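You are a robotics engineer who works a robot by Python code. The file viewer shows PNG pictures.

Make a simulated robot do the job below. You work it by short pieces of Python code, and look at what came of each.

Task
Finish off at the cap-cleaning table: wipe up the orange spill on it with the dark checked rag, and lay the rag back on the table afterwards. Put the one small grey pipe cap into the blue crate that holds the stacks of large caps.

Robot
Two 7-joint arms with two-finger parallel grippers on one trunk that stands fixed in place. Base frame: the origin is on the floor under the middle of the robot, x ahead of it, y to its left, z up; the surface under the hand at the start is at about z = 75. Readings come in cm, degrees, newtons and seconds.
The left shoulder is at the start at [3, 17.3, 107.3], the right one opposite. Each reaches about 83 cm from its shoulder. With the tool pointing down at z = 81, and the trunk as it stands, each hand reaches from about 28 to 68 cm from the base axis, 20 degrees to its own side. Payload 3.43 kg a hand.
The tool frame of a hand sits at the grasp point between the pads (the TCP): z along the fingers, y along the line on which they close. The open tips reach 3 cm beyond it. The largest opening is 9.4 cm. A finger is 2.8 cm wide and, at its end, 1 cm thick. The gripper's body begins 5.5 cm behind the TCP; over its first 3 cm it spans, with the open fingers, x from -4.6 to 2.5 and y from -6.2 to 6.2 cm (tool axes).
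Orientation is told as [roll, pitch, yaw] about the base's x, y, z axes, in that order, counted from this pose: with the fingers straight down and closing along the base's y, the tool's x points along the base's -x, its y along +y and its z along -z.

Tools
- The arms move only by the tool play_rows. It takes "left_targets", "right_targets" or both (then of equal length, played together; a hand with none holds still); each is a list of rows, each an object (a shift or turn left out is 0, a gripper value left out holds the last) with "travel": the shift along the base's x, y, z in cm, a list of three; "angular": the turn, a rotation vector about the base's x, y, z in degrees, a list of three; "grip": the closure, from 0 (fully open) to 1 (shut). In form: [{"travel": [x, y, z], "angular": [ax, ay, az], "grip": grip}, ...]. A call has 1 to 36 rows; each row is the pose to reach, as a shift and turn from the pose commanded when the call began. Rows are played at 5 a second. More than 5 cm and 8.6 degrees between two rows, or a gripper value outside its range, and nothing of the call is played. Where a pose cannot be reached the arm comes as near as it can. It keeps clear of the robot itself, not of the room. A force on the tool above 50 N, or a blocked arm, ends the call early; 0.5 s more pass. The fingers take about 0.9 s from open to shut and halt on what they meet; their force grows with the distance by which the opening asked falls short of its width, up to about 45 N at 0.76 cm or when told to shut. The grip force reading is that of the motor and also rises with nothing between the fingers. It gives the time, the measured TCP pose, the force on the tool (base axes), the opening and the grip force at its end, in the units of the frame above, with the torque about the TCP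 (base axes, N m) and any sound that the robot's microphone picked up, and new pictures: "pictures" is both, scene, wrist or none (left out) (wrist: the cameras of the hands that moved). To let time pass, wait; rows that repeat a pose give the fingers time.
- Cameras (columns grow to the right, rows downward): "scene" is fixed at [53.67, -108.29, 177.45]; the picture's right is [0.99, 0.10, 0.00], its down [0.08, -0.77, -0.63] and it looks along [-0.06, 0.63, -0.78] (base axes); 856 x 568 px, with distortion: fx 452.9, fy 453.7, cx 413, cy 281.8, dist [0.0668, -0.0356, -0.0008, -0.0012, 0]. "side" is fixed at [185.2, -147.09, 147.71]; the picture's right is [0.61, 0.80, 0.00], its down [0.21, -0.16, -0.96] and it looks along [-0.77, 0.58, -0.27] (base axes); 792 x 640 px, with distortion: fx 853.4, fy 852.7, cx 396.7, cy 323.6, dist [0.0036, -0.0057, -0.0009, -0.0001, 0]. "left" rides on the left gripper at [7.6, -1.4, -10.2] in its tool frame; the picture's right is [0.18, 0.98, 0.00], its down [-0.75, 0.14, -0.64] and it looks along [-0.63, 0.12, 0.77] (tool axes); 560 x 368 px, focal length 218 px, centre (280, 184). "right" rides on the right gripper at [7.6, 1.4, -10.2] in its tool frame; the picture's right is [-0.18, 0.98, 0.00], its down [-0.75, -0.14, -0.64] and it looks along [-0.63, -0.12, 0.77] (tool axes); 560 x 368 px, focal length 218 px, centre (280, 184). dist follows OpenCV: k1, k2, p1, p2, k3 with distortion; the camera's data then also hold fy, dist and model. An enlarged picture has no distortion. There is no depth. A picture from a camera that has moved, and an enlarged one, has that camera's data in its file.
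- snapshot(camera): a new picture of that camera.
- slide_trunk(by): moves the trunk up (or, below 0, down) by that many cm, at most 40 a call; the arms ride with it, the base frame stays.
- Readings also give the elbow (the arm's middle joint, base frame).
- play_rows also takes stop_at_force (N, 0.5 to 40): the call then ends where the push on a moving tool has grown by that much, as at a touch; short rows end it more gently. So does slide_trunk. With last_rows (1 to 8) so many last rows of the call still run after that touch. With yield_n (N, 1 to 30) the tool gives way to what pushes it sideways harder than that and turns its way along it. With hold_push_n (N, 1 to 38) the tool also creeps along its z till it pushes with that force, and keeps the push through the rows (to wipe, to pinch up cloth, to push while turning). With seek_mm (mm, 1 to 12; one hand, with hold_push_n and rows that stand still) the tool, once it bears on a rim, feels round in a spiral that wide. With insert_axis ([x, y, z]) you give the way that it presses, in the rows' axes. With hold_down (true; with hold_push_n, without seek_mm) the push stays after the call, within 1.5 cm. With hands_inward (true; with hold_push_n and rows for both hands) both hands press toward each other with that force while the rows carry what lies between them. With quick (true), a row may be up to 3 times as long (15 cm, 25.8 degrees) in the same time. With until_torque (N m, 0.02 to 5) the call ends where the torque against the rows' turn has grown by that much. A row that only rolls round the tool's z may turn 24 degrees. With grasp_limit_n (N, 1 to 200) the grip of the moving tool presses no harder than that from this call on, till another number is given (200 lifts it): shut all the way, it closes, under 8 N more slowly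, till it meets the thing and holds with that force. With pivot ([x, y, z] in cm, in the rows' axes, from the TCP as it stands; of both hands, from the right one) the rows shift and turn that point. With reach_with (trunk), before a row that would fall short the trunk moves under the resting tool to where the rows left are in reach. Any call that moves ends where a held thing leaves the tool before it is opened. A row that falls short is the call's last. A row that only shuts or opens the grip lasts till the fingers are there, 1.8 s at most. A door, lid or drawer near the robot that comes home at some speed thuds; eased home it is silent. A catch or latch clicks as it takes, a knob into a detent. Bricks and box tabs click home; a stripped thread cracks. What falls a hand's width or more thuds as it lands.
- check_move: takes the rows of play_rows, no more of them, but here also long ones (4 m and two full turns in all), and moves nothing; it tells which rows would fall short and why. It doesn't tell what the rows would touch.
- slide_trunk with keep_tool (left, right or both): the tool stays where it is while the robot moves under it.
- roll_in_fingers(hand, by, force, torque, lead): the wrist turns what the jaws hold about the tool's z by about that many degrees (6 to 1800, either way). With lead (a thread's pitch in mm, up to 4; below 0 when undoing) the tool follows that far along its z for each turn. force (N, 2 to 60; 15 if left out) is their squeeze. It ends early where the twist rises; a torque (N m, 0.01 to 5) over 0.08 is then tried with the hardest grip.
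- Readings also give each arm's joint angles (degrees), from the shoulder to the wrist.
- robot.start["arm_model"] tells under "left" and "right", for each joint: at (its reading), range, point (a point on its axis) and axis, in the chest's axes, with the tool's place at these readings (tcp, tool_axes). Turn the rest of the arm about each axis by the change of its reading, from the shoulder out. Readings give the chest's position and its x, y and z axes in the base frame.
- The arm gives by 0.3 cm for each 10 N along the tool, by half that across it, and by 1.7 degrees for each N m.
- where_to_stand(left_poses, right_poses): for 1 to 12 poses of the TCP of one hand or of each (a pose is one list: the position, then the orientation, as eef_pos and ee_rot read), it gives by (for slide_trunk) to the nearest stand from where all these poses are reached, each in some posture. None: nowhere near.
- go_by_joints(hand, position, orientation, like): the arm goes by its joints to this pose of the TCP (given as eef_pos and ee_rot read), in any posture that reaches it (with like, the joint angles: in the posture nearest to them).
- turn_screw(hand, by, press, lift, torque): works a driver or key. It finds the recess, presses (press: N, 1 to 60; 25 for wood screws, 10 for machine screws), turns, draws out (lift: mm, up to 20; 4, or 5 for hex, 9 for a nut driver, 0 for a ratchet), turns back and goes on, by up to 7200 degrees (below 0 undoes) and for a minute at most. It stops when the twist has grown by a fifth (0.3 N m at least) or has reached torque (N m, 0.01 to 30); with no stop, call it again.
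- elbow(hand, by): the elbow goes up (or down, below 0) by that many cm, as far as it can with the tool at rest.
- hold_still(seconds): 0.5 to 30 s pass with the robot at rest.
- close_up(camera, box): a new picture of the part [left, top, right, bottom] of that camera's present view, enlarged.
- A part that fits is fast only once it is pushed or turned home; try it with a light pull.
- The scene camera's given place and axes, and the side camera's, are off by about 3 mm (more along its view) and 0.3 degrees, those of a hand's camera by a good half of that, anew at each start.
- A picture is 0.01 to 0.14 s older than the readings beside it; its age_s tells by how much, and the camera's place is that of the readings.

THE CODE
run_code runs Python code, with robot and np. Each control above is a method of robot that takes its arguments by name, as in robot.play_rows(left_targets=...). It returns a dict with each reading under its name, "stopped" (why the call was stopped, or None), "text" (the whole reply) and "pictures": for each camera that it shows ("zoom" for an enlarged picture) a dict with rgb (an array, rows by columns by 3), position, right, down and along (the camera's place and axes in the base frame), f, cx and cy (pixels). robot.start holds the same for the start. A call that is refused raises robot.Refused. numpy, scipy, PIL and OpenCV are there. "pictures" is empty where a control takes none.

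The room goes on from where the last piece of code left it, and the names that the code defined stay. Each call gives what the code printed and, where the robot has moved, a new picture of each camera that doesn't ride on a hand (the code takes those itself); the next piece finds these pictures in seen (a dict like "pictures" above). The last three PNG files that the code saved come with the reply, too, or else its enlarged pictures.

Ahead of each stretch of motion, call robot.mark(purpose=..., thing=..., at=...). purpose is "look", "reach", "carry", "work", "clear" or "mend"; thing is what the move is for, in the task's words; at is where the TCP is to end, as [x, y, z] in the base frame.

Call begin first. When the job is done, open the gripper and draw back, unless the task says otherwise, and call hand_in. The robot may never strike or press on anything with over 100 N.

Request:
begin()

```text
The code runs in /workdir/runs/start0.
t: 0.0
left_eef_pos: [42.95, -2.36, 127.85]
left_ee_rot: [0.0, 0.0, 0.0]
left_force: [-0.2, -0.2, 0.1]
left_ft_torque: [0.02, 0.0, 0.0]
left_opening: 9.37
left_grasp_force: 0.0
left_joint angles: [-38.8, 38.3, 1.1, 41.8, -17.3, 112.2, 34.8]
left_elbow: [20.61, 11.76, 133.99]
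right_eef_pos: [32.18, -37.33, 126.61]
right_ee_rot: [0.0, 0.0, 0.1]
right_force: [0.5, 0.8, 0.2]
right_ft_torque: [0.03, -0.01, 0.04]
right_opening: 9.41
right_grasp_force: 0.1
right_joint angles: [14.5, -2.5, 4.1, 76.0, -20.0, 102.0, -15.3]
right_elbow: [4.98, -28.51, 137.91]
trunk travel left (down, up): [-19.0, 22.0]
chest position: [0.01, 0.02, 107.25]
chest axes: [[1.0, -0.0002, 0.0], [0.0002, 1.0, 0.0], [0.0, 0.0, 1.0]]
at 0 s; pictures: scene, side
```

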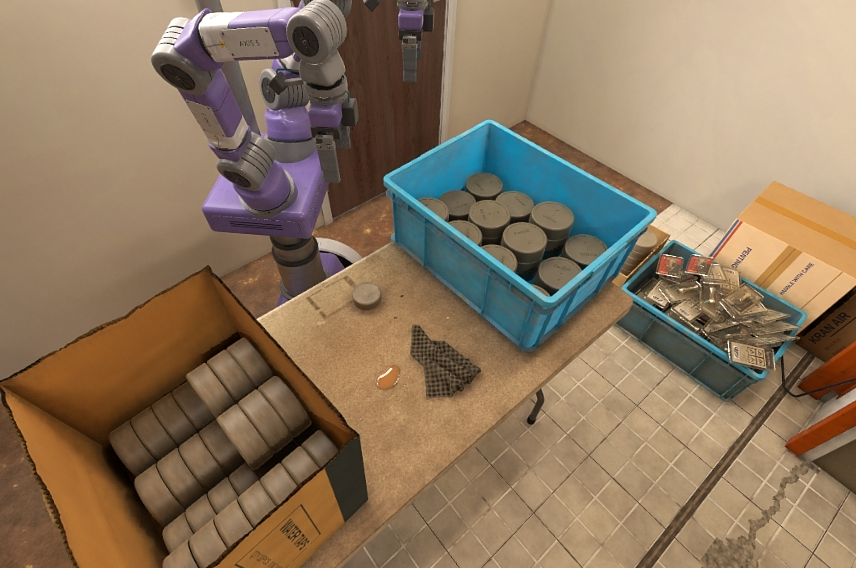

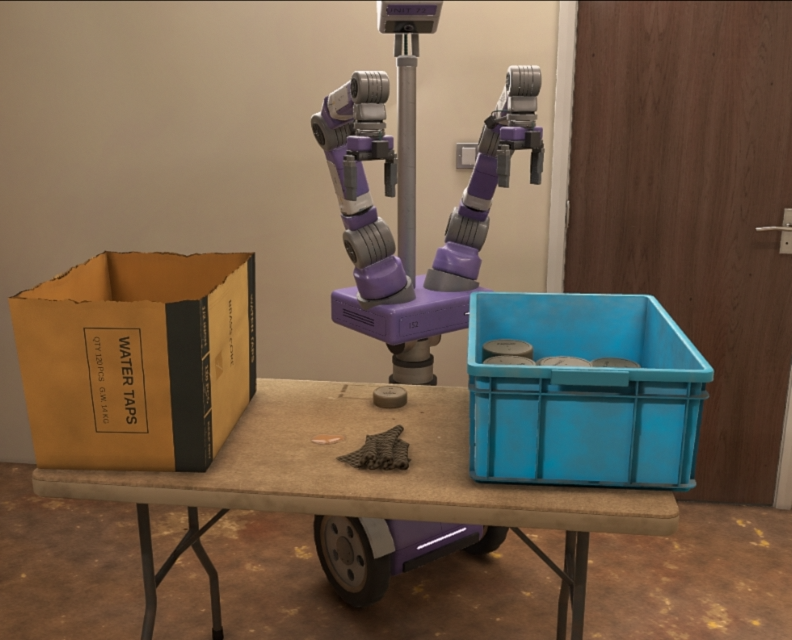

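```python
print(robot.start.keys())
print({k:(v if k!='rgb' else v.shape) for k,v in robot.start['pictures']['scene'].items()})
from PIL import Image
def save(p,name):
    Image.fromarray(np.asarray(p['rgb']).astype('uint8')).save(name)
z1=robot.close_up(camera='scene',box=[330,260,510,420])['pictures']['zoom']
z2=robot.close_up(camera='side',box=[290,370,450,490])['pictures']['zoom']
z3=robot.close_up(camera='scene',box=[370,110,680,360])['pictures']['zoom']
for z in (z1,z2,z3):print({k:(v if k!='rgb' else v.shape) for k,v in z.items()})
save(z1,'z1.png');save(z2,'z2.png');save(z3,'z3.png')
print(robot.start['arm_model'])
```

```text
dict_keys(['stopped', 'text', 't', 'left_eef_pos', 'left_ee_rot', 'left_force', 'left_ft_torque', 'left_opening', 'left_grasp_force', 'left_joint angles', 'left_elbow', 'right_eef_pos', 'right_ee_rot', 'right_force', 'right_ft_torque', 'right_opening', 'right_grasp_force', 'right_joint angles', 'right_elbow', 'trunk travel left (down, up)', 'chest position', 'chest axes', 'pictures', 'arm_model'])
{'position': array([  53.67, -108.29,  177.45]), 'right': array([0.995 , 0.1003, 0.    ]), 'down': array([ 0.0779, -0.7726, -0.6301]), 'along': array([-0.0632,  0.6269, -0.7765]), 'f': 452.9, 'cx': 413.0, 'cy': 281.8, 'fy': 453.7, 'dist': array([ 0.0668, -0.0356, -0.0008, -0.0012,  0.    ]), 'model': 'radial', 'age_s': 0.044, 'rgb': (568, 856, 3)}
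{'position': array([  53.67, -108.29,  177.45]), 'right': array([0.995 , 0.1003, 0.    ]), 'down': array([ 0.0779, -0.7726, -0.6301]), 'along': array([-0.0632,  0.6269, -0.7765]), 'f': 1619.3, 'cx': 402.8, 'cy': 77.8, 'age_s': 0.044, 'rgb': (569, 856, 3)}
{'position': array([ 185.2 , -147.09,  147.71]), 'right': array([0.6054, 0.7959, 0.    ]), 'down': array([ 0.2141, -0.1629, -0.9631]), 'along': array([-0.7666,  0.5831, -0.269 ]), 'f': 4224.7, 'cx': 528.0, 'cy': -208.1, 'age_s': 0.099, 'rgb': (639, 792, 3)}
{'position': array([  53.67, -108.29,  177.45]), 'right': array([0.995 , 0.1003, 0.    ]), 'down': array([ 0.0779, -0.7726, -0.6301]), 'along': array([-0.0632,  0.6269, -0.7765]), 'f': 1039.9, 'cx': 175.7, 'cy': 389.6, 'age_s': 0.044, 'rgb': (569, 856, 3)}
{'left': {'at': [-38.76, 38.27, 1.06, 41.75, -17.29, 112.15, 34.8], 'range': [[-129.0, 129.0], [-84.0, 118.0], [-147.0, 147.0], [2.0, 147.0], [-164.0, 164.0], [-115.0, 115.0], [-172.0, 172.0]], 'point': [[3.0, 11.92, -14.85], [3.0, 17.34, 0.0], [7.67, 16.43, 8.42], [20.7, 11.84, 26.62], [27.49, 8.4, 33.35], [42.88, -2.29, 40.99], [42.88, -2.3, 33.99]], 'axis': [[0.0, 0.3429, 0.9394], [0.626, 0.7325, -0.2674], [-0.483, 0.095, -0.8705], [0.6372, 0.7199, -0.275], [-0.7603, 0.5287, -0.3776], [0.5709, 0.821, 0.0002], [-0.0005, 0.0002, 1.0]], 'slides': [False, False, False, False, False, False, False], 'tcp': [42.89, -2.3, 20.49], 'tool_axes': [[-1.0, 0.0002, -0.0005], [0.0002, 1.0, -0.0001], [0.0005, -0.0002, -1.0]]}, 'right': {'at': [14.5, -2.53, 4.1, 76.02, -19.98, 101.99, -15.35], 'range': [[-129.0, 129.0], [-84.0, 118.0], [-147.0, 147.0], [2.0, 147.0], [-164.0, 164.0], [-115.0, 115.0], [-172.0, 172.0]], 'point': [[3.0, -11.92, -14.85], [3.0, -17.34, 0.0], [2.59, -20.56, 9.11], [5.11, -28.71, 30.31], [13.1, -32.16, 35.55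], [32.19, -37.41, 39.75], [32.19, -37.41, 32.75]], 'axis': [[0.0, 0.3429, -0.9394], [0.2504, 0.9095, 0.332], [-0.0428, -0.3322, 0.9423], [0.1805, 0.925, 0.3343], [0.9432, -0.2592, 0.2078], [0.265, 0.9643, 0.0001], [0.0001, 0.0001, -1.0]], 'slides': [False, False, False, False, False, False, False], 'tcp': [32.19, -37.41, 19.25], 'tool_axes': [[-1.0, 0.0003, -0.0001], [0.0003, 1.0, 0.0001], [0.0001, 0.0001, -1.0]]}}
at 0 s; pictures: z1.png, z2.png, z3.png
```

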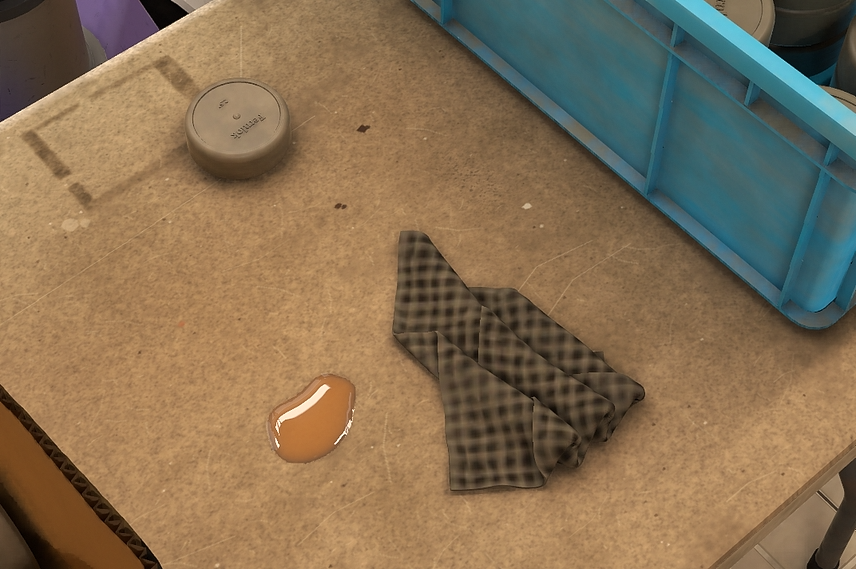

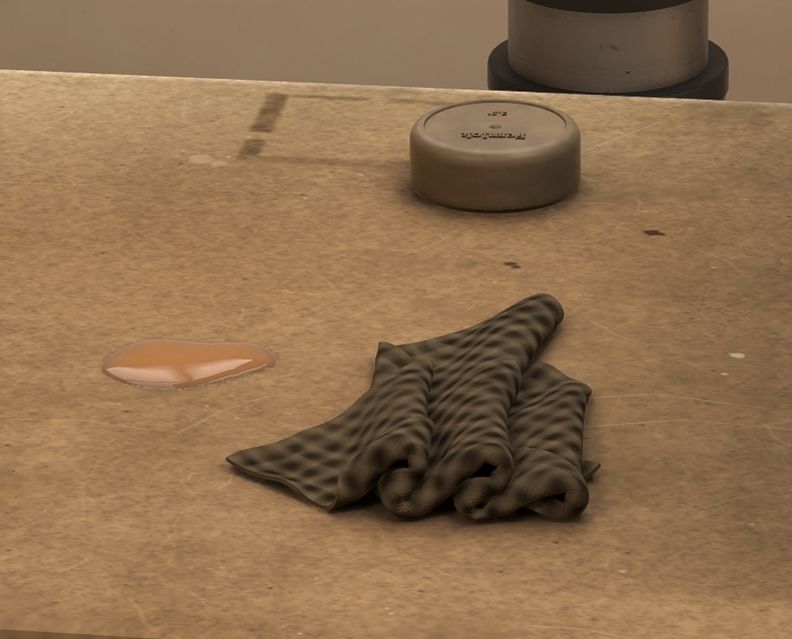

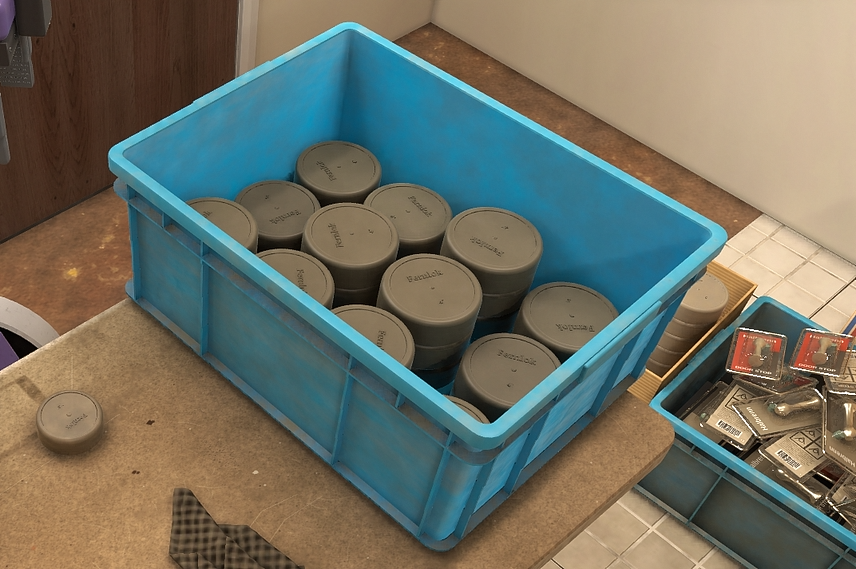

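```python
import cv2
def ray(p,u,v):
    if 'dist' in p:
        K=np.array([[p['f'],0,p['cx']],[0,p.get('fy',p['f']),p['cy']],[0,0,1]])
        x,y=cv2.undistortPoints(np.array([[[u,v]]],float),K,np.array(p['dist']))[0,0]
    else:
        x=(u-p['cx'])/p['f'];y=(v-p['cy'])/p['f']
    d=np.array(p['along'])+x*np.array(p['right'])+y*np.array(p['down'])
    return np.array(p['position'],float),d/np.linalg.norm(d)
def onz(p,u,v,z):
    o,d=ray(p,u,v);return o+d*(z-o[2])/d[2]
def tri(*obs):
    A=np.zeros((3,3));b=np.zeros(3);R=[]
    for p,u,v in obs:
        o,d=ray(p,u,v);M=np.eye(3)-np.outer(d,d);A+=M;b+=M@o;R.append((o,M))
    X=np.linalg.solve(A,b)
    return X.round(2),[round(float(np.linalg.norm(M@(X-o))),2) for o,M in R]
def proj(p,X):
    d=np.array(X,float)-p['position'];c=np.array([d@p['right'],d@p['down'],d@p['along']])
    if 'dist' in p:
        K=np.array([[p['f'],0,p['cx']],[0,p.get('fy',p['f']),p['cy']],[0,0,1]])
        return cv2.projectPoints(c[None],np.zeros(3),np.zeros(3),K,np.array(p['dist']))[0].ravel()
    return np.array([p['cx']+p['f']*c[0]/c[2],p['cy']+p['f']*c[1]/c[2]])
S=robot.start['pictures']['scene'];D=robot.start['pictures']['side']
for n,a,b in [('capTop',(236,117),(495,126)),('spot',(363,129),(654,232)),('spot2',(340,206),(512,265)),('white',(527,206),(737,355)),('rag corner',(451,490),(227,459)),('rag tip',(411,233),(548,297)),('rag cL',(393,332),(380,344)),('rag fold1',(535,400),(400,440)),('ragR',(645,392),(586,500)),('spill',(313,418),(188,364)),('rag c',(543,486),(332,510))]:
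    print(n,tri((z1,*a),(z2,*b)))
for u,v in [(268,420),(285,461),(320,458),(348,430),(356,390),(335,374),(300,392)]:print('spill',onz(z1,u,v,75).round(1))
for u,v in [(410,150),(581,150)]:
    o,d=ray(z2,u,v);print(d)
z4=robot.close_up(camera='side',box=[460,280,720,500])['pictures']['zoom'];save(z4,'z4.png')
z5=robot.close_up(camera='scene',box=[400,315,500,410])['pictures']['zoom'];save(z5,'z5.png')
wl=robot.snapshot(camera='left')['pictures']['left'];wr=robot.snapshot(camera='right')['pictures']['right']
Image.fromarray(np.vstack([wl['rgb'],wr['rgb']])).save('w.png')
```

```text
capTop (array([ 33.11, -33.35,  78.14]), [0.04, 0.04])
spot (array([ 42.73, -31.34,  75.27]), [0.03, 0.03])
spot2 (array([ 41.82, -38.86,  75.2 ]), [0.08, 0.08])
white (array([ 56.03, -37.44,  75.25]), [0.06, 0.06])
rag corner (array([ 52.16, -61.2 ,  75.52]), [0.04, 0.04])
rag tip (array([ 47.53, -41.26,  76.06]), [0.01, 0.01])
rag cL (array([ 47.02, -49.86,  75.94]), [0.12, 0.12])
rag fold1 (array([ 57.15, -55.41,  76.95]), [0.72, 0.72])
ragR (array([ 65.03, -52.82,  76.11]), [0.0, 0.0])
spill (array([ 42.16, -56.63,  75.06]), [0.05, 0.05])
rag c (array([ 58.29, -60.23,  75.31]), [0.08, 0.08])
spill [ 39.1 -57.   75. ]
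spill [ 40.7 -59.9  75. ]
spill [ 43.1 -59.5  75. ]
spill [ 44.7 -57.2  75. ]
spill [ 44.9 -54.1  75. ]
spill [ 43.3 -53.   75. ]
spill [ 41.  -54.6  75. ]
[-0.76231827  0.5448865  -0.34924142]
[-0.73813982  0.57715206 -0.34934953]
at 0 s; pictures: z4.png, z5.png, w.png
```

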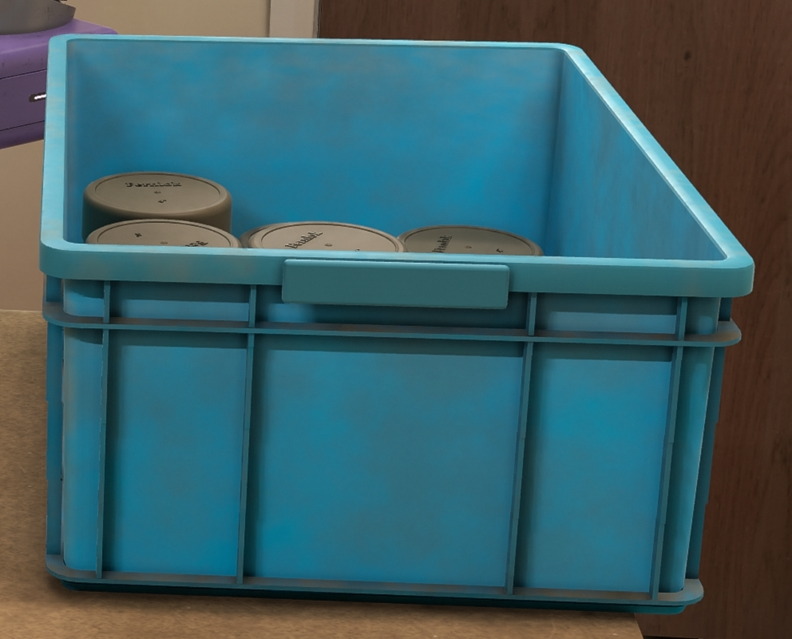

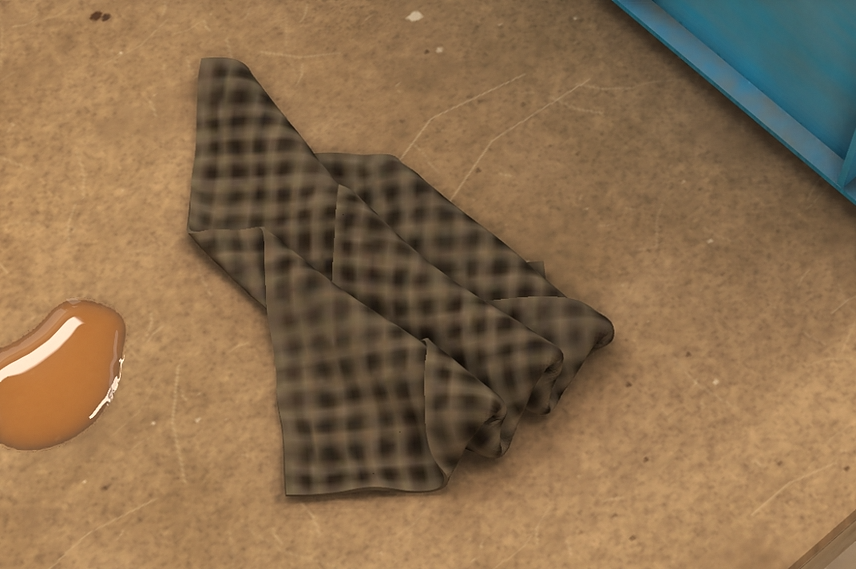

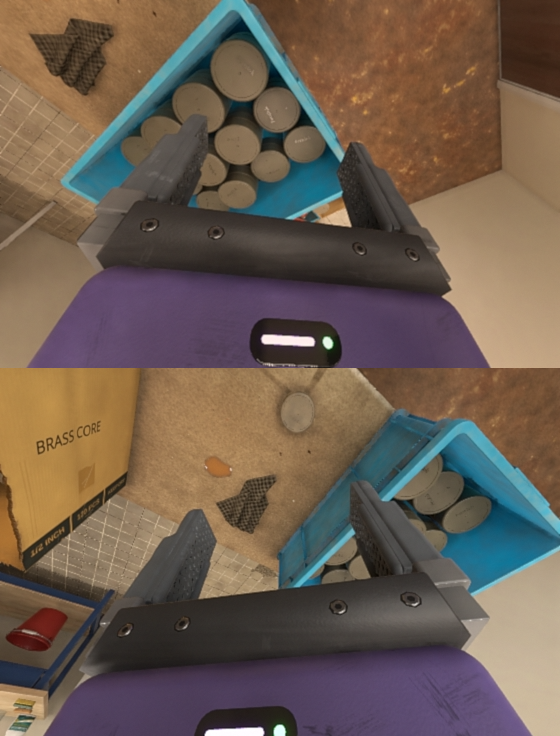

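```python
for n,a,b in [('rim nearL (robot)',(110,155),(52,38)),('rim far robot',(350,24),(574,46)),('rim out R',(726,236),(752,262)),('rim outL',(487,440),(42,245))]:
    print(n,tri((z3,*a),(z4,*b)))
for n,a,b in [('box c1',(208,266),(254,253)),('box c2',(359,435),(203,299)),('box c3',(0,382),(106,252)),('box bottom',(367,499),(207,471))]:
    print(n,tri((S,*a),(D,*b)))
for u,v in [(258,318),(392,243),(632,303),(340,568),(541,386)]:print('table',onz(S,u,v,75.2).round(1))
z6=robot.close_up(camera='left',box=[100,0,380,230])['pictures']['zoom'];save(z6,'z6.png')
z7=robot.close_up(camera='scene',box=[410,160,620,310])['pictures']['zoom'];save(z7,'z7.png')
z8=robot.close_up(camera='right',box=[170,10,350,180])['pictures']['zoom'];save(z8,'z8.png')
for z in (z6,z7,z8):print({k:(v if k!='rgb' else v.shape) for k,v in z.items()})
```

```text
rim nearL (robot) (array([ 35.93, -10.62,  99.28]), [0.19, 0.19])
rim far robot (array([64.47, 20.99, 99.21]), [0.13, 0.13])
rim out R (array([105.61, -17.04,  99.27]), [0.29, 0.29])
rim outL (array([ 76.72, -48.39,  99.3 ]), [0.07, 0.07])
box c1 (array([  8.02, -54.12, 109.91]), [0.22, 0.22])
box c2 (array([ 43.17, -83.77, 110.02]), [0.21, 0.21])
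box c3 (array([-15.13, -80.88, 109.64]), [0.31, 0.31])
box bottom (array([ 41.72, -84.36,  75.39]), [0.03, 0.03])
table [  4.8 -42.5  75.2]
table [ 37.3 -10.9  75.2]
table [106.5 -27.2  75.2]
table [ 38.6 -96.6  75.2]
table [ 79.7 -55.1  75.2]
{'position': array([ 35.27,  -3.62, 138.05]), 'right': array([-0.1834,  0.9831,  0.    ]), 'down': array([0.7539, 0.1406, 0.6418]), 'along': array([ 0.6309,  0.1177, -0.7669]), 'f': 348.0, 'cx': 344.0, 'cy': 294.4, 'age_s': 0.033, 'rgb': (368, 560, 3)}
{'position': array([  53.67, -108.29,  177.45]), 'right': array([0.995 , 0.1003, 0.    ]), 'down': array([ 0.0779, -0.7726, -0.6301]), 'along': array([-0.0632,  0.6269, -0.7765]), 'f': 1727.5, 'cx': 43.1, 'cy': 461.1, 'age_s': 0.044, 'rgb': (569, 856, 3)}
{'position': array([ 24.53, -36.07, 136.83]), 'right': array([1.840e-01, 9.829e-01, 9.000e-04]), 'down': array([ 0.7531, -0.1416,  0.6426]), 'along': array([ 0.6316, -0.1175, -0.7663]), 'f': 470.8, 'cx': 323.3, 'cy': 376.7, 'age_s': 0.036, 'rgb': (368, 560, 3)}
at 0 s; pictures: z6.png, z7.png, z8.png
```

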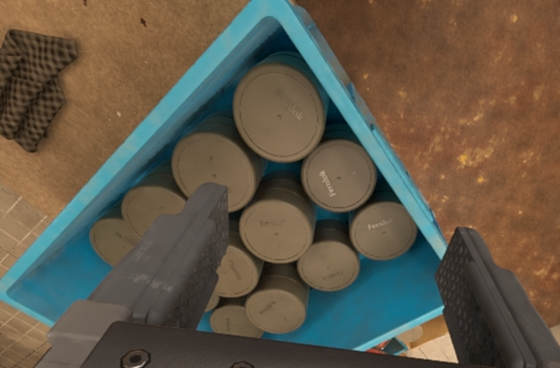

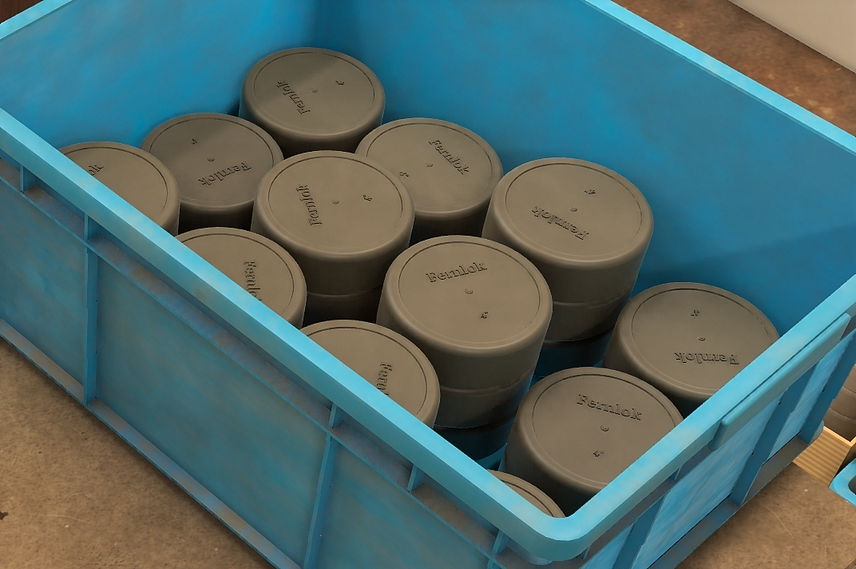

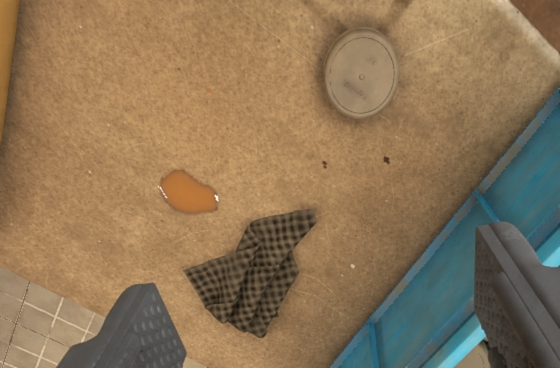

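```python
for n,a,b in [('A',(210,160),(339,173)),('B',(315,91),(384,231)),('C',(335,202),(276,229)),('D',(430,166),(328,266)),('E',(469,292),(226,266)),('F',(574,209),(276,309))]:
    print(n,tri((z7,*a),(z6,*b)))
print('N1',tri((z4,157,192),(z6,279,112)))
print('N2',tri((z4,160,243),(z6,213,172)))
print('cap',tri((z1,236,117),(z2,495,126),(z8,362,76)))
print('spot',tri((z1,363,129),(z2,654,232),(z8,387,160)))
print('cap',onz(z8,362,76,78.14),onz(z8,387,160,75.2))
# rag folds
for n,a,b in [('fold1 end',(497,408),(405,446)),('fold2 end',(558,357),(487,447)),('fold3 end',(612,328),(574,484)),('f1 start',(263,228),(416,362)),('cornerR',(543,262),(600,465)),('R',(394,156),(588,386))]:
    print(n,tri((z5,*a),(z2,*b)))
# top-down ortho
def ortho(p,x0,x1,y0,y1,z,s=20):
    xs=np.arange(x0,x1,1/s);ys=np.arange(y1,y0,-1/s)
    X,Y=np.meshgrid(xs,ys);P=np.stack([X,Y,np.full_like(X,z)],-1)-p['position']
    c=np.stack([P@p['right'],P@p['down'],P@p['along']],-1)
    u=p['cx']+p['f']*c[...,0]/c[...,2];v=p['cy']+p['f']*c[...,1]/c[...,2]
    im=cv2.remap(np.ascontiguousarray(p['rgb']),u.astype('f4'),v.astype('f4'),cv2.INTER_CUBIC)
    for x in range(int(np.ceil(x0/5)*5),int(x1),5):
        cv2.line(im,(int((x-x0)*s),0),(int((x-x0)*s),im.shape[0]),(255,255,255),1);cv2.putText(im,str(x),(int((x-x0)*s)+2,12),0,.45,(255,255,0),1)
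    for y in range(int(np.ceil(y0/5)*5),int(y1),5):
        cv2.line(im,(0,int((y1-y)*s)),(im.shape[1],int((y1-y)*s)),(255,255,255),1);cv2.putText(im,str(y),(2,int((y1-y)*s)-2),0,.45,(255,255,0),1)
    return im
Image.fromarray(ortho(z1,25,72,-68,-25,76)).save('o.png')
```

```text
A (array([55.96, -0.51, 84.  ]), [0.47, 0.47])
B (array([64.54,  9.07, 84.02]), [0.36, 0.36])
C (array([65.42, -9.16, 88.08]), [0.53, 0.53])
D (array([73.81,  0.54, 83.99]), [0.35, 0.35])
E (array([ 74.97, -17.48,  87.62]), [0.69, 0.69])
F (array([83.39, -8.09, 87.87]), [0.59, 0.59])
N1 (array([47.58, -9.77, 88.34]), [0.2, 0.2])
N2 (array([ 57.15, -18.68,  88.28]), [0.11, 0.11])
cap (array([ 32.97, -33.3 ,  78.05]), [0.16, 0.02, 0.18])
spot (array([ 42.63, -31.32,  75.2 ]), [0.11, 0.02, 0.13])
cap [ 32.79589026 -33.38977768  78.14      ] [ 42.51247647 -31.38872439  75.2       ]
fold1 end (array([ 60.17, -57.96,  78.14]), [0.11, 0.11])
fold2 end (array([ 62.5 , -55.62,  78.32]), [0.16, 0.16])
fold3 end (array([ 64.84, -53.2 ,  76.87]), [0.06, 0.06])
f1 start (array([ 50.1 , -49.94,  76.3 ]), [0.34, 0.34])
cornerR (array([ 62.06, -49.72,  75.69]), [0.05, 0.05])
R (array([ 55.5 , -45.17,  75.67]), [0.08, 0.08])
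at 0 s; pictures: o.png
```

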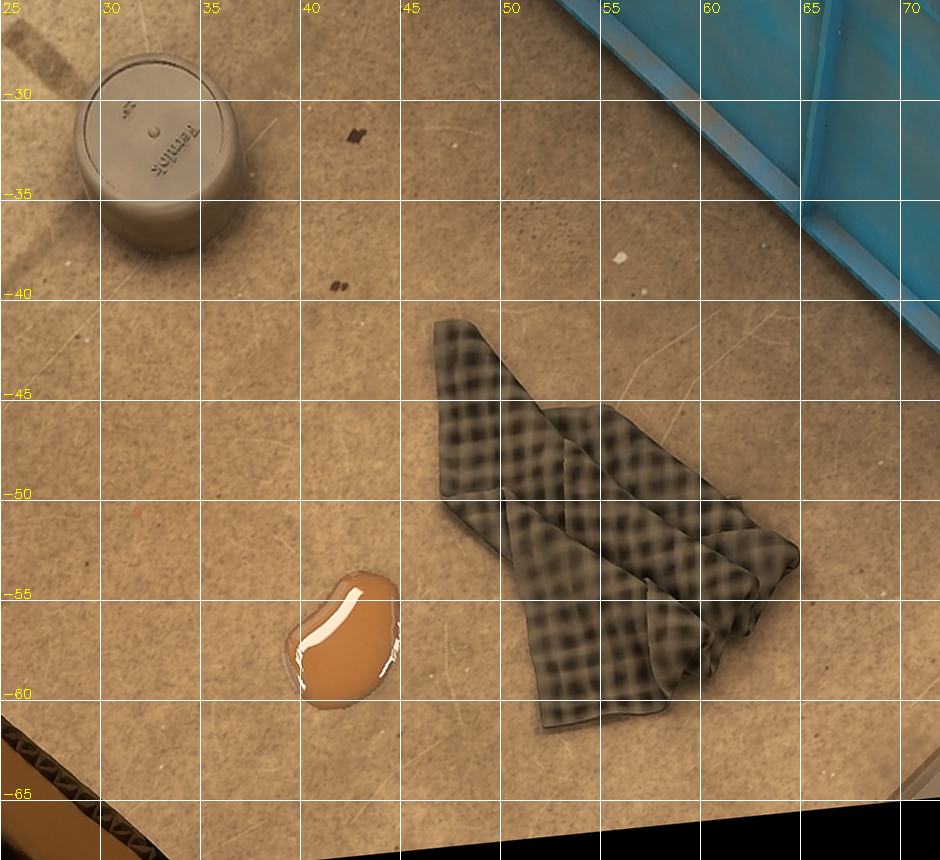

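```python
from scipy.spatial.transform import Rotation as Rot, Slerp
def RR(e): return Rot.from_euler('xyz',e,degrees=True)
cmd={'p':np.array(robot.start['right_eef_pos'],float),'R':RR(robot.start['right_ee_rot'])}
def row(p,R,g=None):
    r={'travel':[float(x) for x in np.array(p)-cmd['p']],'angular':[float(x) for x in (R*cmd['R'].inv()).as_rotvec(degrees=True)]}
    if g is not None:r['grip']=float(g)
    return r
for p,e in [([55.3,-51.4,78.4],[0,0,-42]),([55.3,-51.4,78.4],[0,-8,-42]),([55.3,-51.4,78.4],[0,-12,-42]),([55.3,-51.4,78.4],[0,-16,-42]),([42,-57,78.4],[0,0,-42]),([46,-61,78.4],[0,-8,-42]),([33,-33.3,78.8],[0,-12,-20]),([65.4,-9.2,91.8],[0,-12,5]),([65.4,-9.2,107],[0,-12,5])]:
    print(p,e,robot.check_move(right_targets=[row(p,RR(e))])['text'])
    w=np.array(p)+RR(e).apply([0,0,20.5]);print('  wrist dist',np.linalg.norm(w-[3,-17.3,107.3]))
```

```text
[55.3, -51.4, 78.4] [0, 0, -42] right hand would fall short: row 1 (row 1: the arm is stretched; short by 0.9 cm and 1.0 degrees; the last pose is in reach with the trunk moved by -5.0 cm; with reach_with the robot looks for a place from which the rows are in reach)
  wrist dist 62.99730152950997
[55.3, -51.4, 78.4] [0, -8, -42] every row is in reach
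  wrist dist 60.23468644038114
[55.3, -51.4, 78.4] [0, -12, -42] every row is in reach
  wrist dist 58.8959808431013
[55.3, -51.4, 78.4] [0, -16, -42] every row is in reach
  wrist dist 57.597430140721315
[42, -57, 78.4] [0, 0, -42] every row is in reach
  wrist dist 56.28187985488758
[46, -61, 78.4] [0, -8, -42] every row is in reach
  wrist dist 59.08967510413685
[33, -33.3, 78.8] [0, -12, -20] every row is in reach
  wrist dist 30.960902556638107
[65.4, -9.2, 91.8] [0, -12, 5] every row is in reach
  wrist dist 58.84167032992944
[65.4, -9.2, 107] [0, -12, 5] every row is in reach
  wrist dist 61.901241926098756
at 0 s; pictures: scene, side
```

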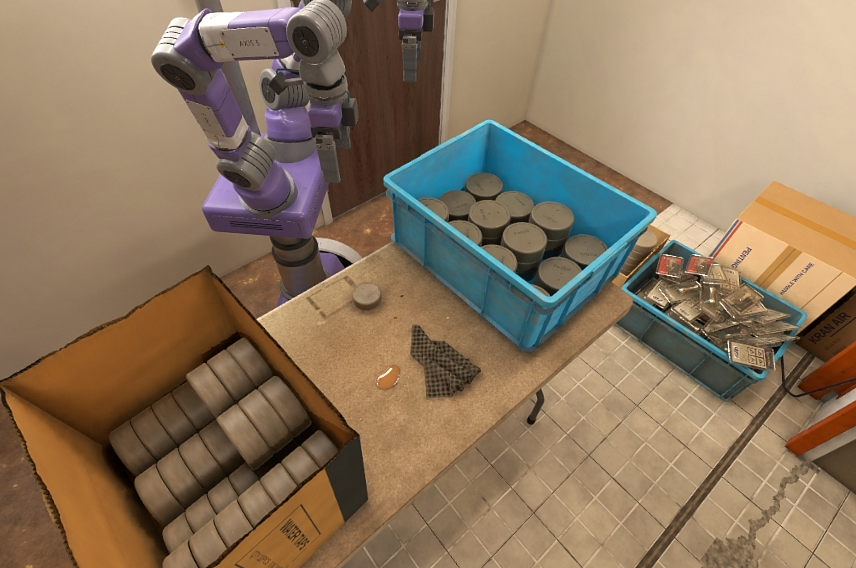

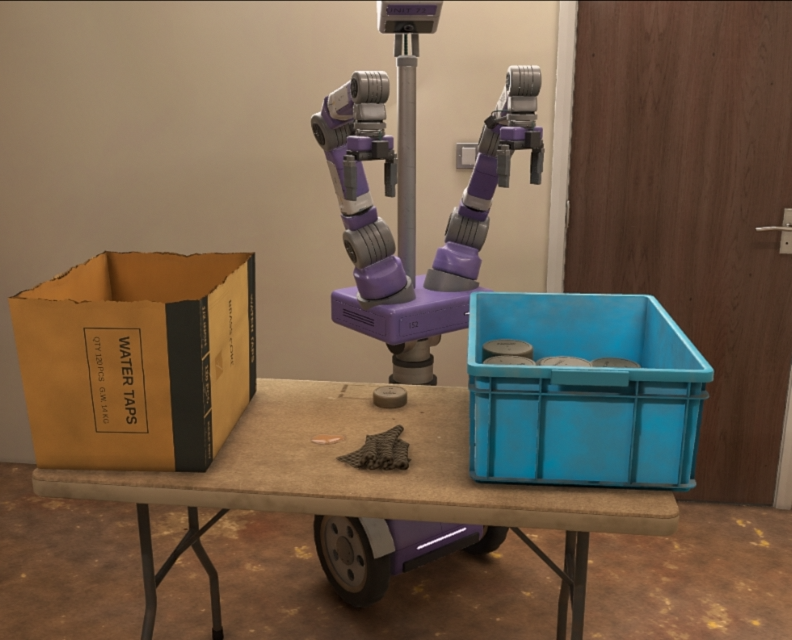

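```python
from scipy.interpolate import PchipInterpolator
cmd['g']=0.0
def path(wps,e=None,g=None,step=3.6,astep=6.5,rspan=(0,0.9),gspan=(0,0.8),nmin=3):
    P=np.array([cmd['p']]+[np.array(w,float) for w in wps])
    s=np.r_[0,np.cumsum(np.linalg.norm(np.diff(P,axis=0),axis=1)+1e-6)]
    f=PchipInterpolator(s,P);Q=f(np.linspace(0,s[-1],400))
    L=np.r_[0,np.cumsum(np.linalg.norm(np.diff(Q,axis=0),axis=1))]
    R1=cmd['R'] if e is None else RR(e);rv=(R1*cmd['R'].inv()).as_rotvec(degrees=True)
    for n in range(nmin,37):
        w=np.minimum(1,np.minimum(np.arange(n)+1,n-np.arange(n))/3);t=np.cumsum(w)/w.sum()
        tr=np.clip((t-rspan[0])/(rspan[1]-rspan[0]),0,1)
        if np.diff(np.r_[0,t]).max()*L[-1]<=step and np.diff(np.r_[0,tr]).max()*np.linalg.norm(rv)<=astep:break
    out=[]
    for a,b in zip(t,tr):
        p=np.array([np.interp(a*L[-1],L,Q[:,i]) for i in range(3)])
        gg=None if g is None else cmd['g']+(g-cmd['g'])*np.clip((a-gspan[0])/(gspan[1]-gspan[0]),0,1)
        out.append((p,Rot.from_rotvec(rv*b,degrees=True)*cmd['R'],gg))
    return out
def play(seq,sync=False,**kw):
    rows=[row(*s) for s in seq]
    r=robot.play_rows(right_targets=rows,**kw)
    cmd['p']=np.array(seq[-1][0],float);cmd['R']=seq[-1][1]
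    for s in seq:
        if len(s)>2 and s[2] is not None:cmd['g']=s[2]
    if sync or r['stopped']:
        cmd['p']=np.array(r['right_eef_pos'],float)
        if r['stopped']:cmd['R']=RR(r['right_ee_rot'])
    print('\n'.join(l for l in r['text'].split('\n') if not l.startswith('left_') and not l.startswith('chest axes')))
    return r
def chk(seq):
    t=robot.check_move(right_targets=[row(*s) for s in seq])['text'];print(len(seq),t);return 'every row is in reach' in t
def zoom(cam,box,name):
    z=robot.close_up(camera=cam,box=box)['pictures']['zoom'];save(z,name);return z
E=[0,-10,-42];tz=RR(E).apply([0,0,-1])
tip=np.array([55.3,-51.4,75.6]);G=tip-3*tz
seq=path([G-14*tz,G-3.0*tz],E,g=0.36)
if chk(seq):
    robot.mark(purpose='reach',thing='dark checked rag',at=G.round(1).tolist())
    r=play(seq,pictures='wrist');w=r['pictures']['right']
    a=zoom('right',[120,30,440,240],'a.png');b=zoom('side',[290,370,450,490],'b.png')
```

```text
17 every row is in reach
t: 3.9
right_eef_pos: [54.55, -50.81, 81.48]
right_ee_rot: [-0.1, -10.0, -41.8]
right_force: [0.1, -0.1, 0.9]
right_ft_torque: [-0.01, 0.03, 0.01]
right_opening: 5.98
right_grasp_force: 0.0
right_joint angles: [28.5, 58.4, -8.8, 55.5, -14.8, 46.4, 17.2]
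right_elbow: [28.39, -35.71, 115.33]
right joints allow a turn about the tool's z of: [180.0, -210.0]
trunk travel left (down, up): [-19.0, 22.0]
chest position: [0.0, 0.02, 107.25]
at 4 s; pictures: scene, side, a.png, b.png
```

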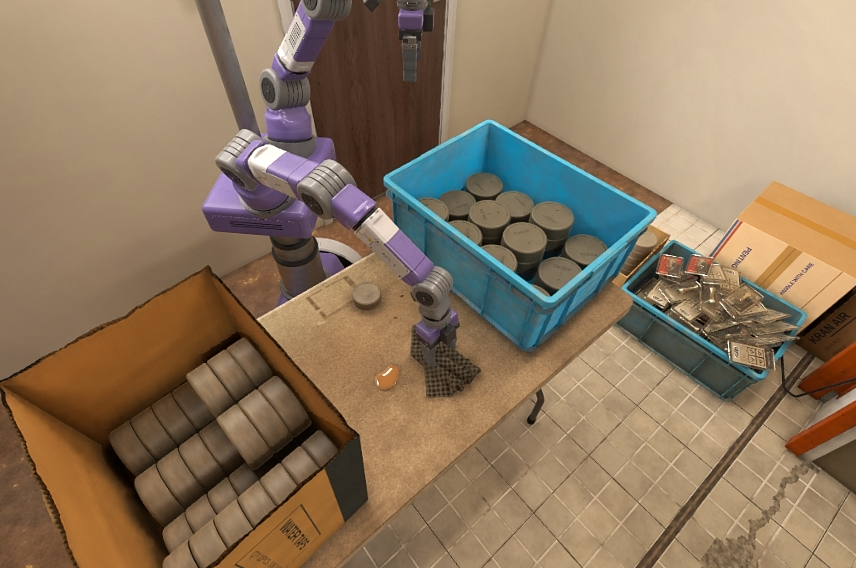

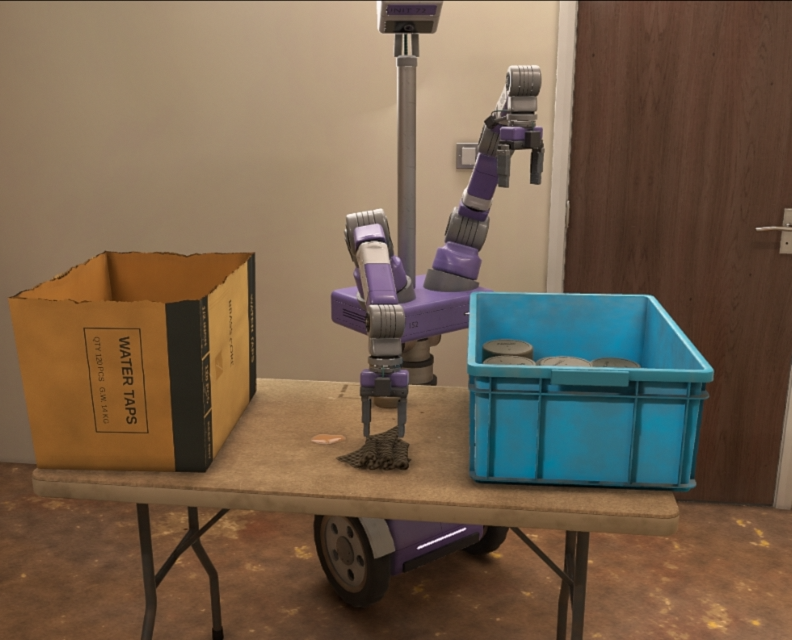

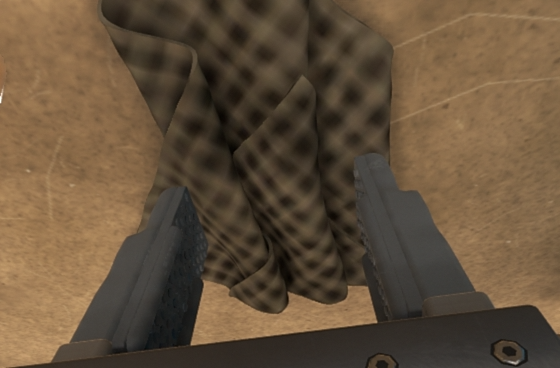

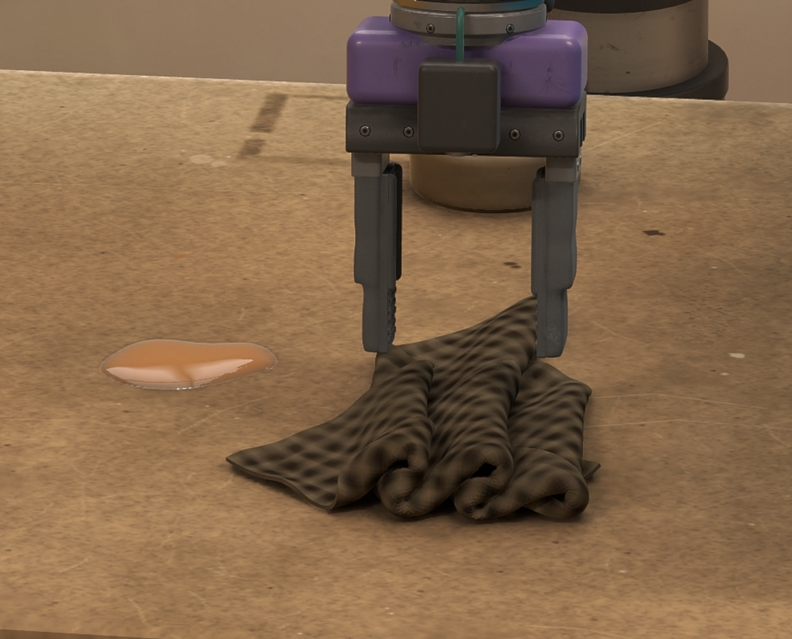

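```python
p0=cmd['p'].copy()
seq=[(p0+tz*d,cmd['R'],None) for d in (0.5,1,1.5,2,2.4,2.7,3.0,3.2,3.4)]
r=play(seq,stop_at_force=4)
if r['right_eef_pos'][2]<79.4:
    r=play([(cmd['p'],cmd['R'],g) for g in (0.55,0.75,1,1)],sync=True,hold_push_n=4)
a=zoom('right',[120,30,440,240],'a.png');b=zoom('side',[290,370,450,490],'b.png');c=zoom('scene',[350,300,500,420],'c.png')
```

```text
t: 6.3
right_eef_pos: [54.88, -51.19, 78.64]
right_ee_rot: [-0.2, -10.0, -41.8]
right_force: [0.8, -0.5, 2.2]
right_ft_torque: [-0.04, 0.05, 0.02]
right_opening: 5.98
right_grasp_force: 0.0
right_joint angles: [29.8, 63.3, -8.6, 50.6, -14.4, 46.1, 16.5]
right_elbow: [29.0, -35.92, 112.68]
right joints allow a turn about the tool's z of: [180.0, -200.0]
trunk travel left (down, up): [-19.0, 22.0]
chest position: [0.0, 0.03, 107.25]
stopped in row 9 (right hand): the force on the tool changed by as much as was asked; the commanded pose now lies on the row's line, as far along as the tool got
t: 8.1
right_eef_pos: [54.84, -51.2, 78.65]
right_ee_rot: [-0.1, -9.8, -41.9]
right_force: [0.3, -0.6, 4.2]
right_mean force: [-0.48, -0.66, 4.0]
right_ft_torque: [-0.04, 0.02, 0.0]
right_opening: 1.1
right_grasp_force: 44.8
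right_joint angles: [29.9, 63.4, -8.6, 50.4, -14.4, 46.4, 16.4]
right_elbow: [29.12, -35.91, 112.49]
right joints allow a turn about the tool's z of: [180.0, -200.0]
trunk travel left (down, up): [-19.0, 22.0]
chest position: [-0.02, 0.04, 107.25]
at 8 s; pictures: scene, side, a.png, b.png, c.png
```

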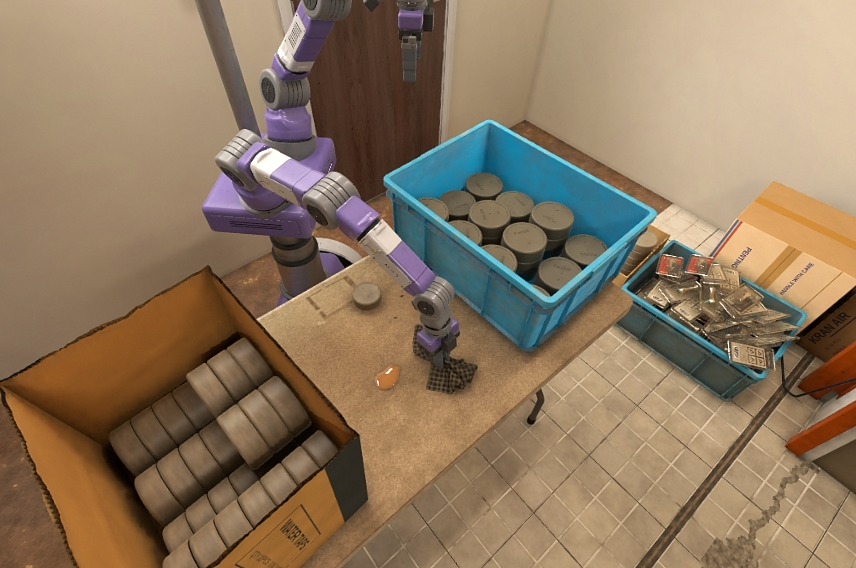

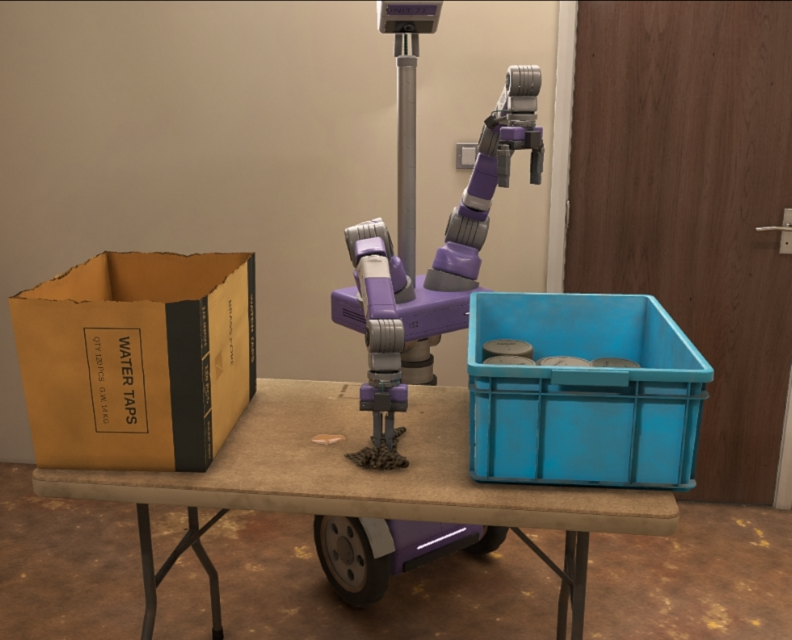

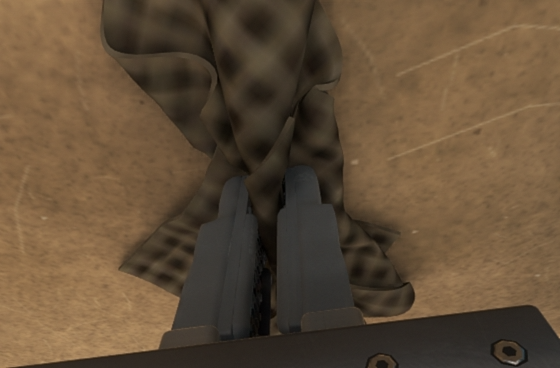

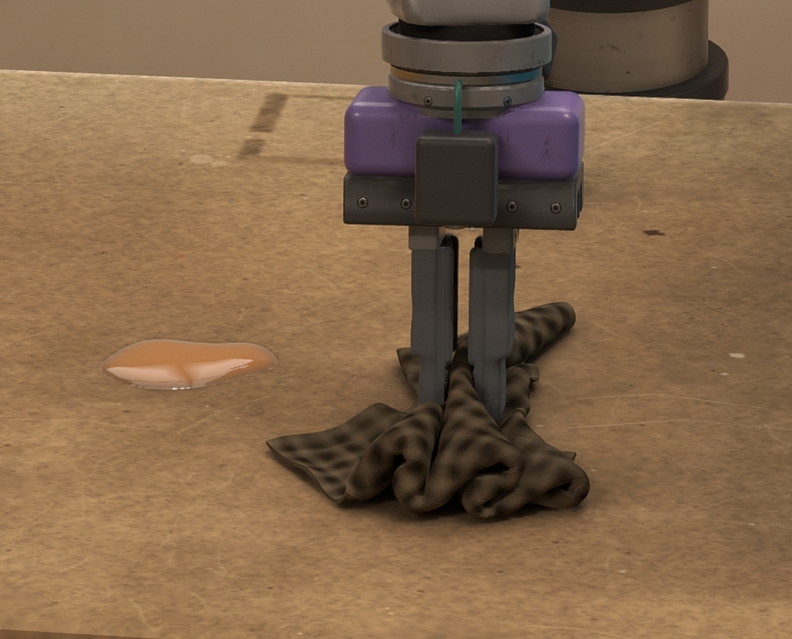

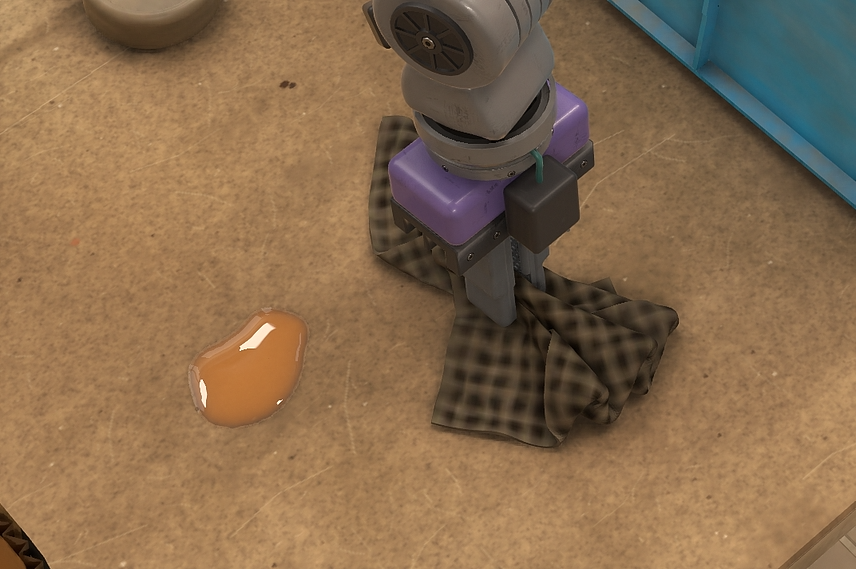

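```python
U=np.array([0.743,-0.669,0]);V=np.array([0.669,0.743,0])
def uv(u,v,z):return u*U+v*V+np.array([0,0,z])
z=cmd['p'][2]
seq=path([uv(71.3,-6.5,z),uv(70.6,-11,z),uv(70.6,-18,z),uv(69.4,-20,z),uv(68.2,-18,z),uv(68.2,-10,z),uv(69,-3,z)],step=1.25)
if chk(seq):
    robot.mark(purpose='work',thing='orange spill, wiped with the dark checked rag',at=seq[-1][0].round(1).tolist())
    r=play(seq,sync=True,hold_push_n=5)
a=zoom('right',[0,0,440,290],'a.png');b=zoom('side',[290,370,450,490],'b.png');c=zoom('scene',[330,310,480,430],'c.png')
```

```text
33 every row is in reach
t: 15.0
right_eef_pos: [49.2, -48.27, 78.57]
right_ee_rot: [-0.1, -9.9, -41.8]
right_force: [-1.8, -1.3, 4.4]
right_ft_torque: [-0.08, 0.07, -0.02]
right_opening: 1.1
right_grasp_force: 45.2
right_joint angles: [26.3, 52.0, -13.5, 77.1, -14.5, 31.4, 18.9]
right_elbow: [27.27, -35.46, 119.11]
right joints allow a turn about the tool's z of: [200.0, -220.0]
trunk travel left (down, up): [-19.0, 22.0]
chest position: [-0.02, 0.05, 107.25]
at 15 s; pictures: scene, side, a.png, b.png, c.png
```

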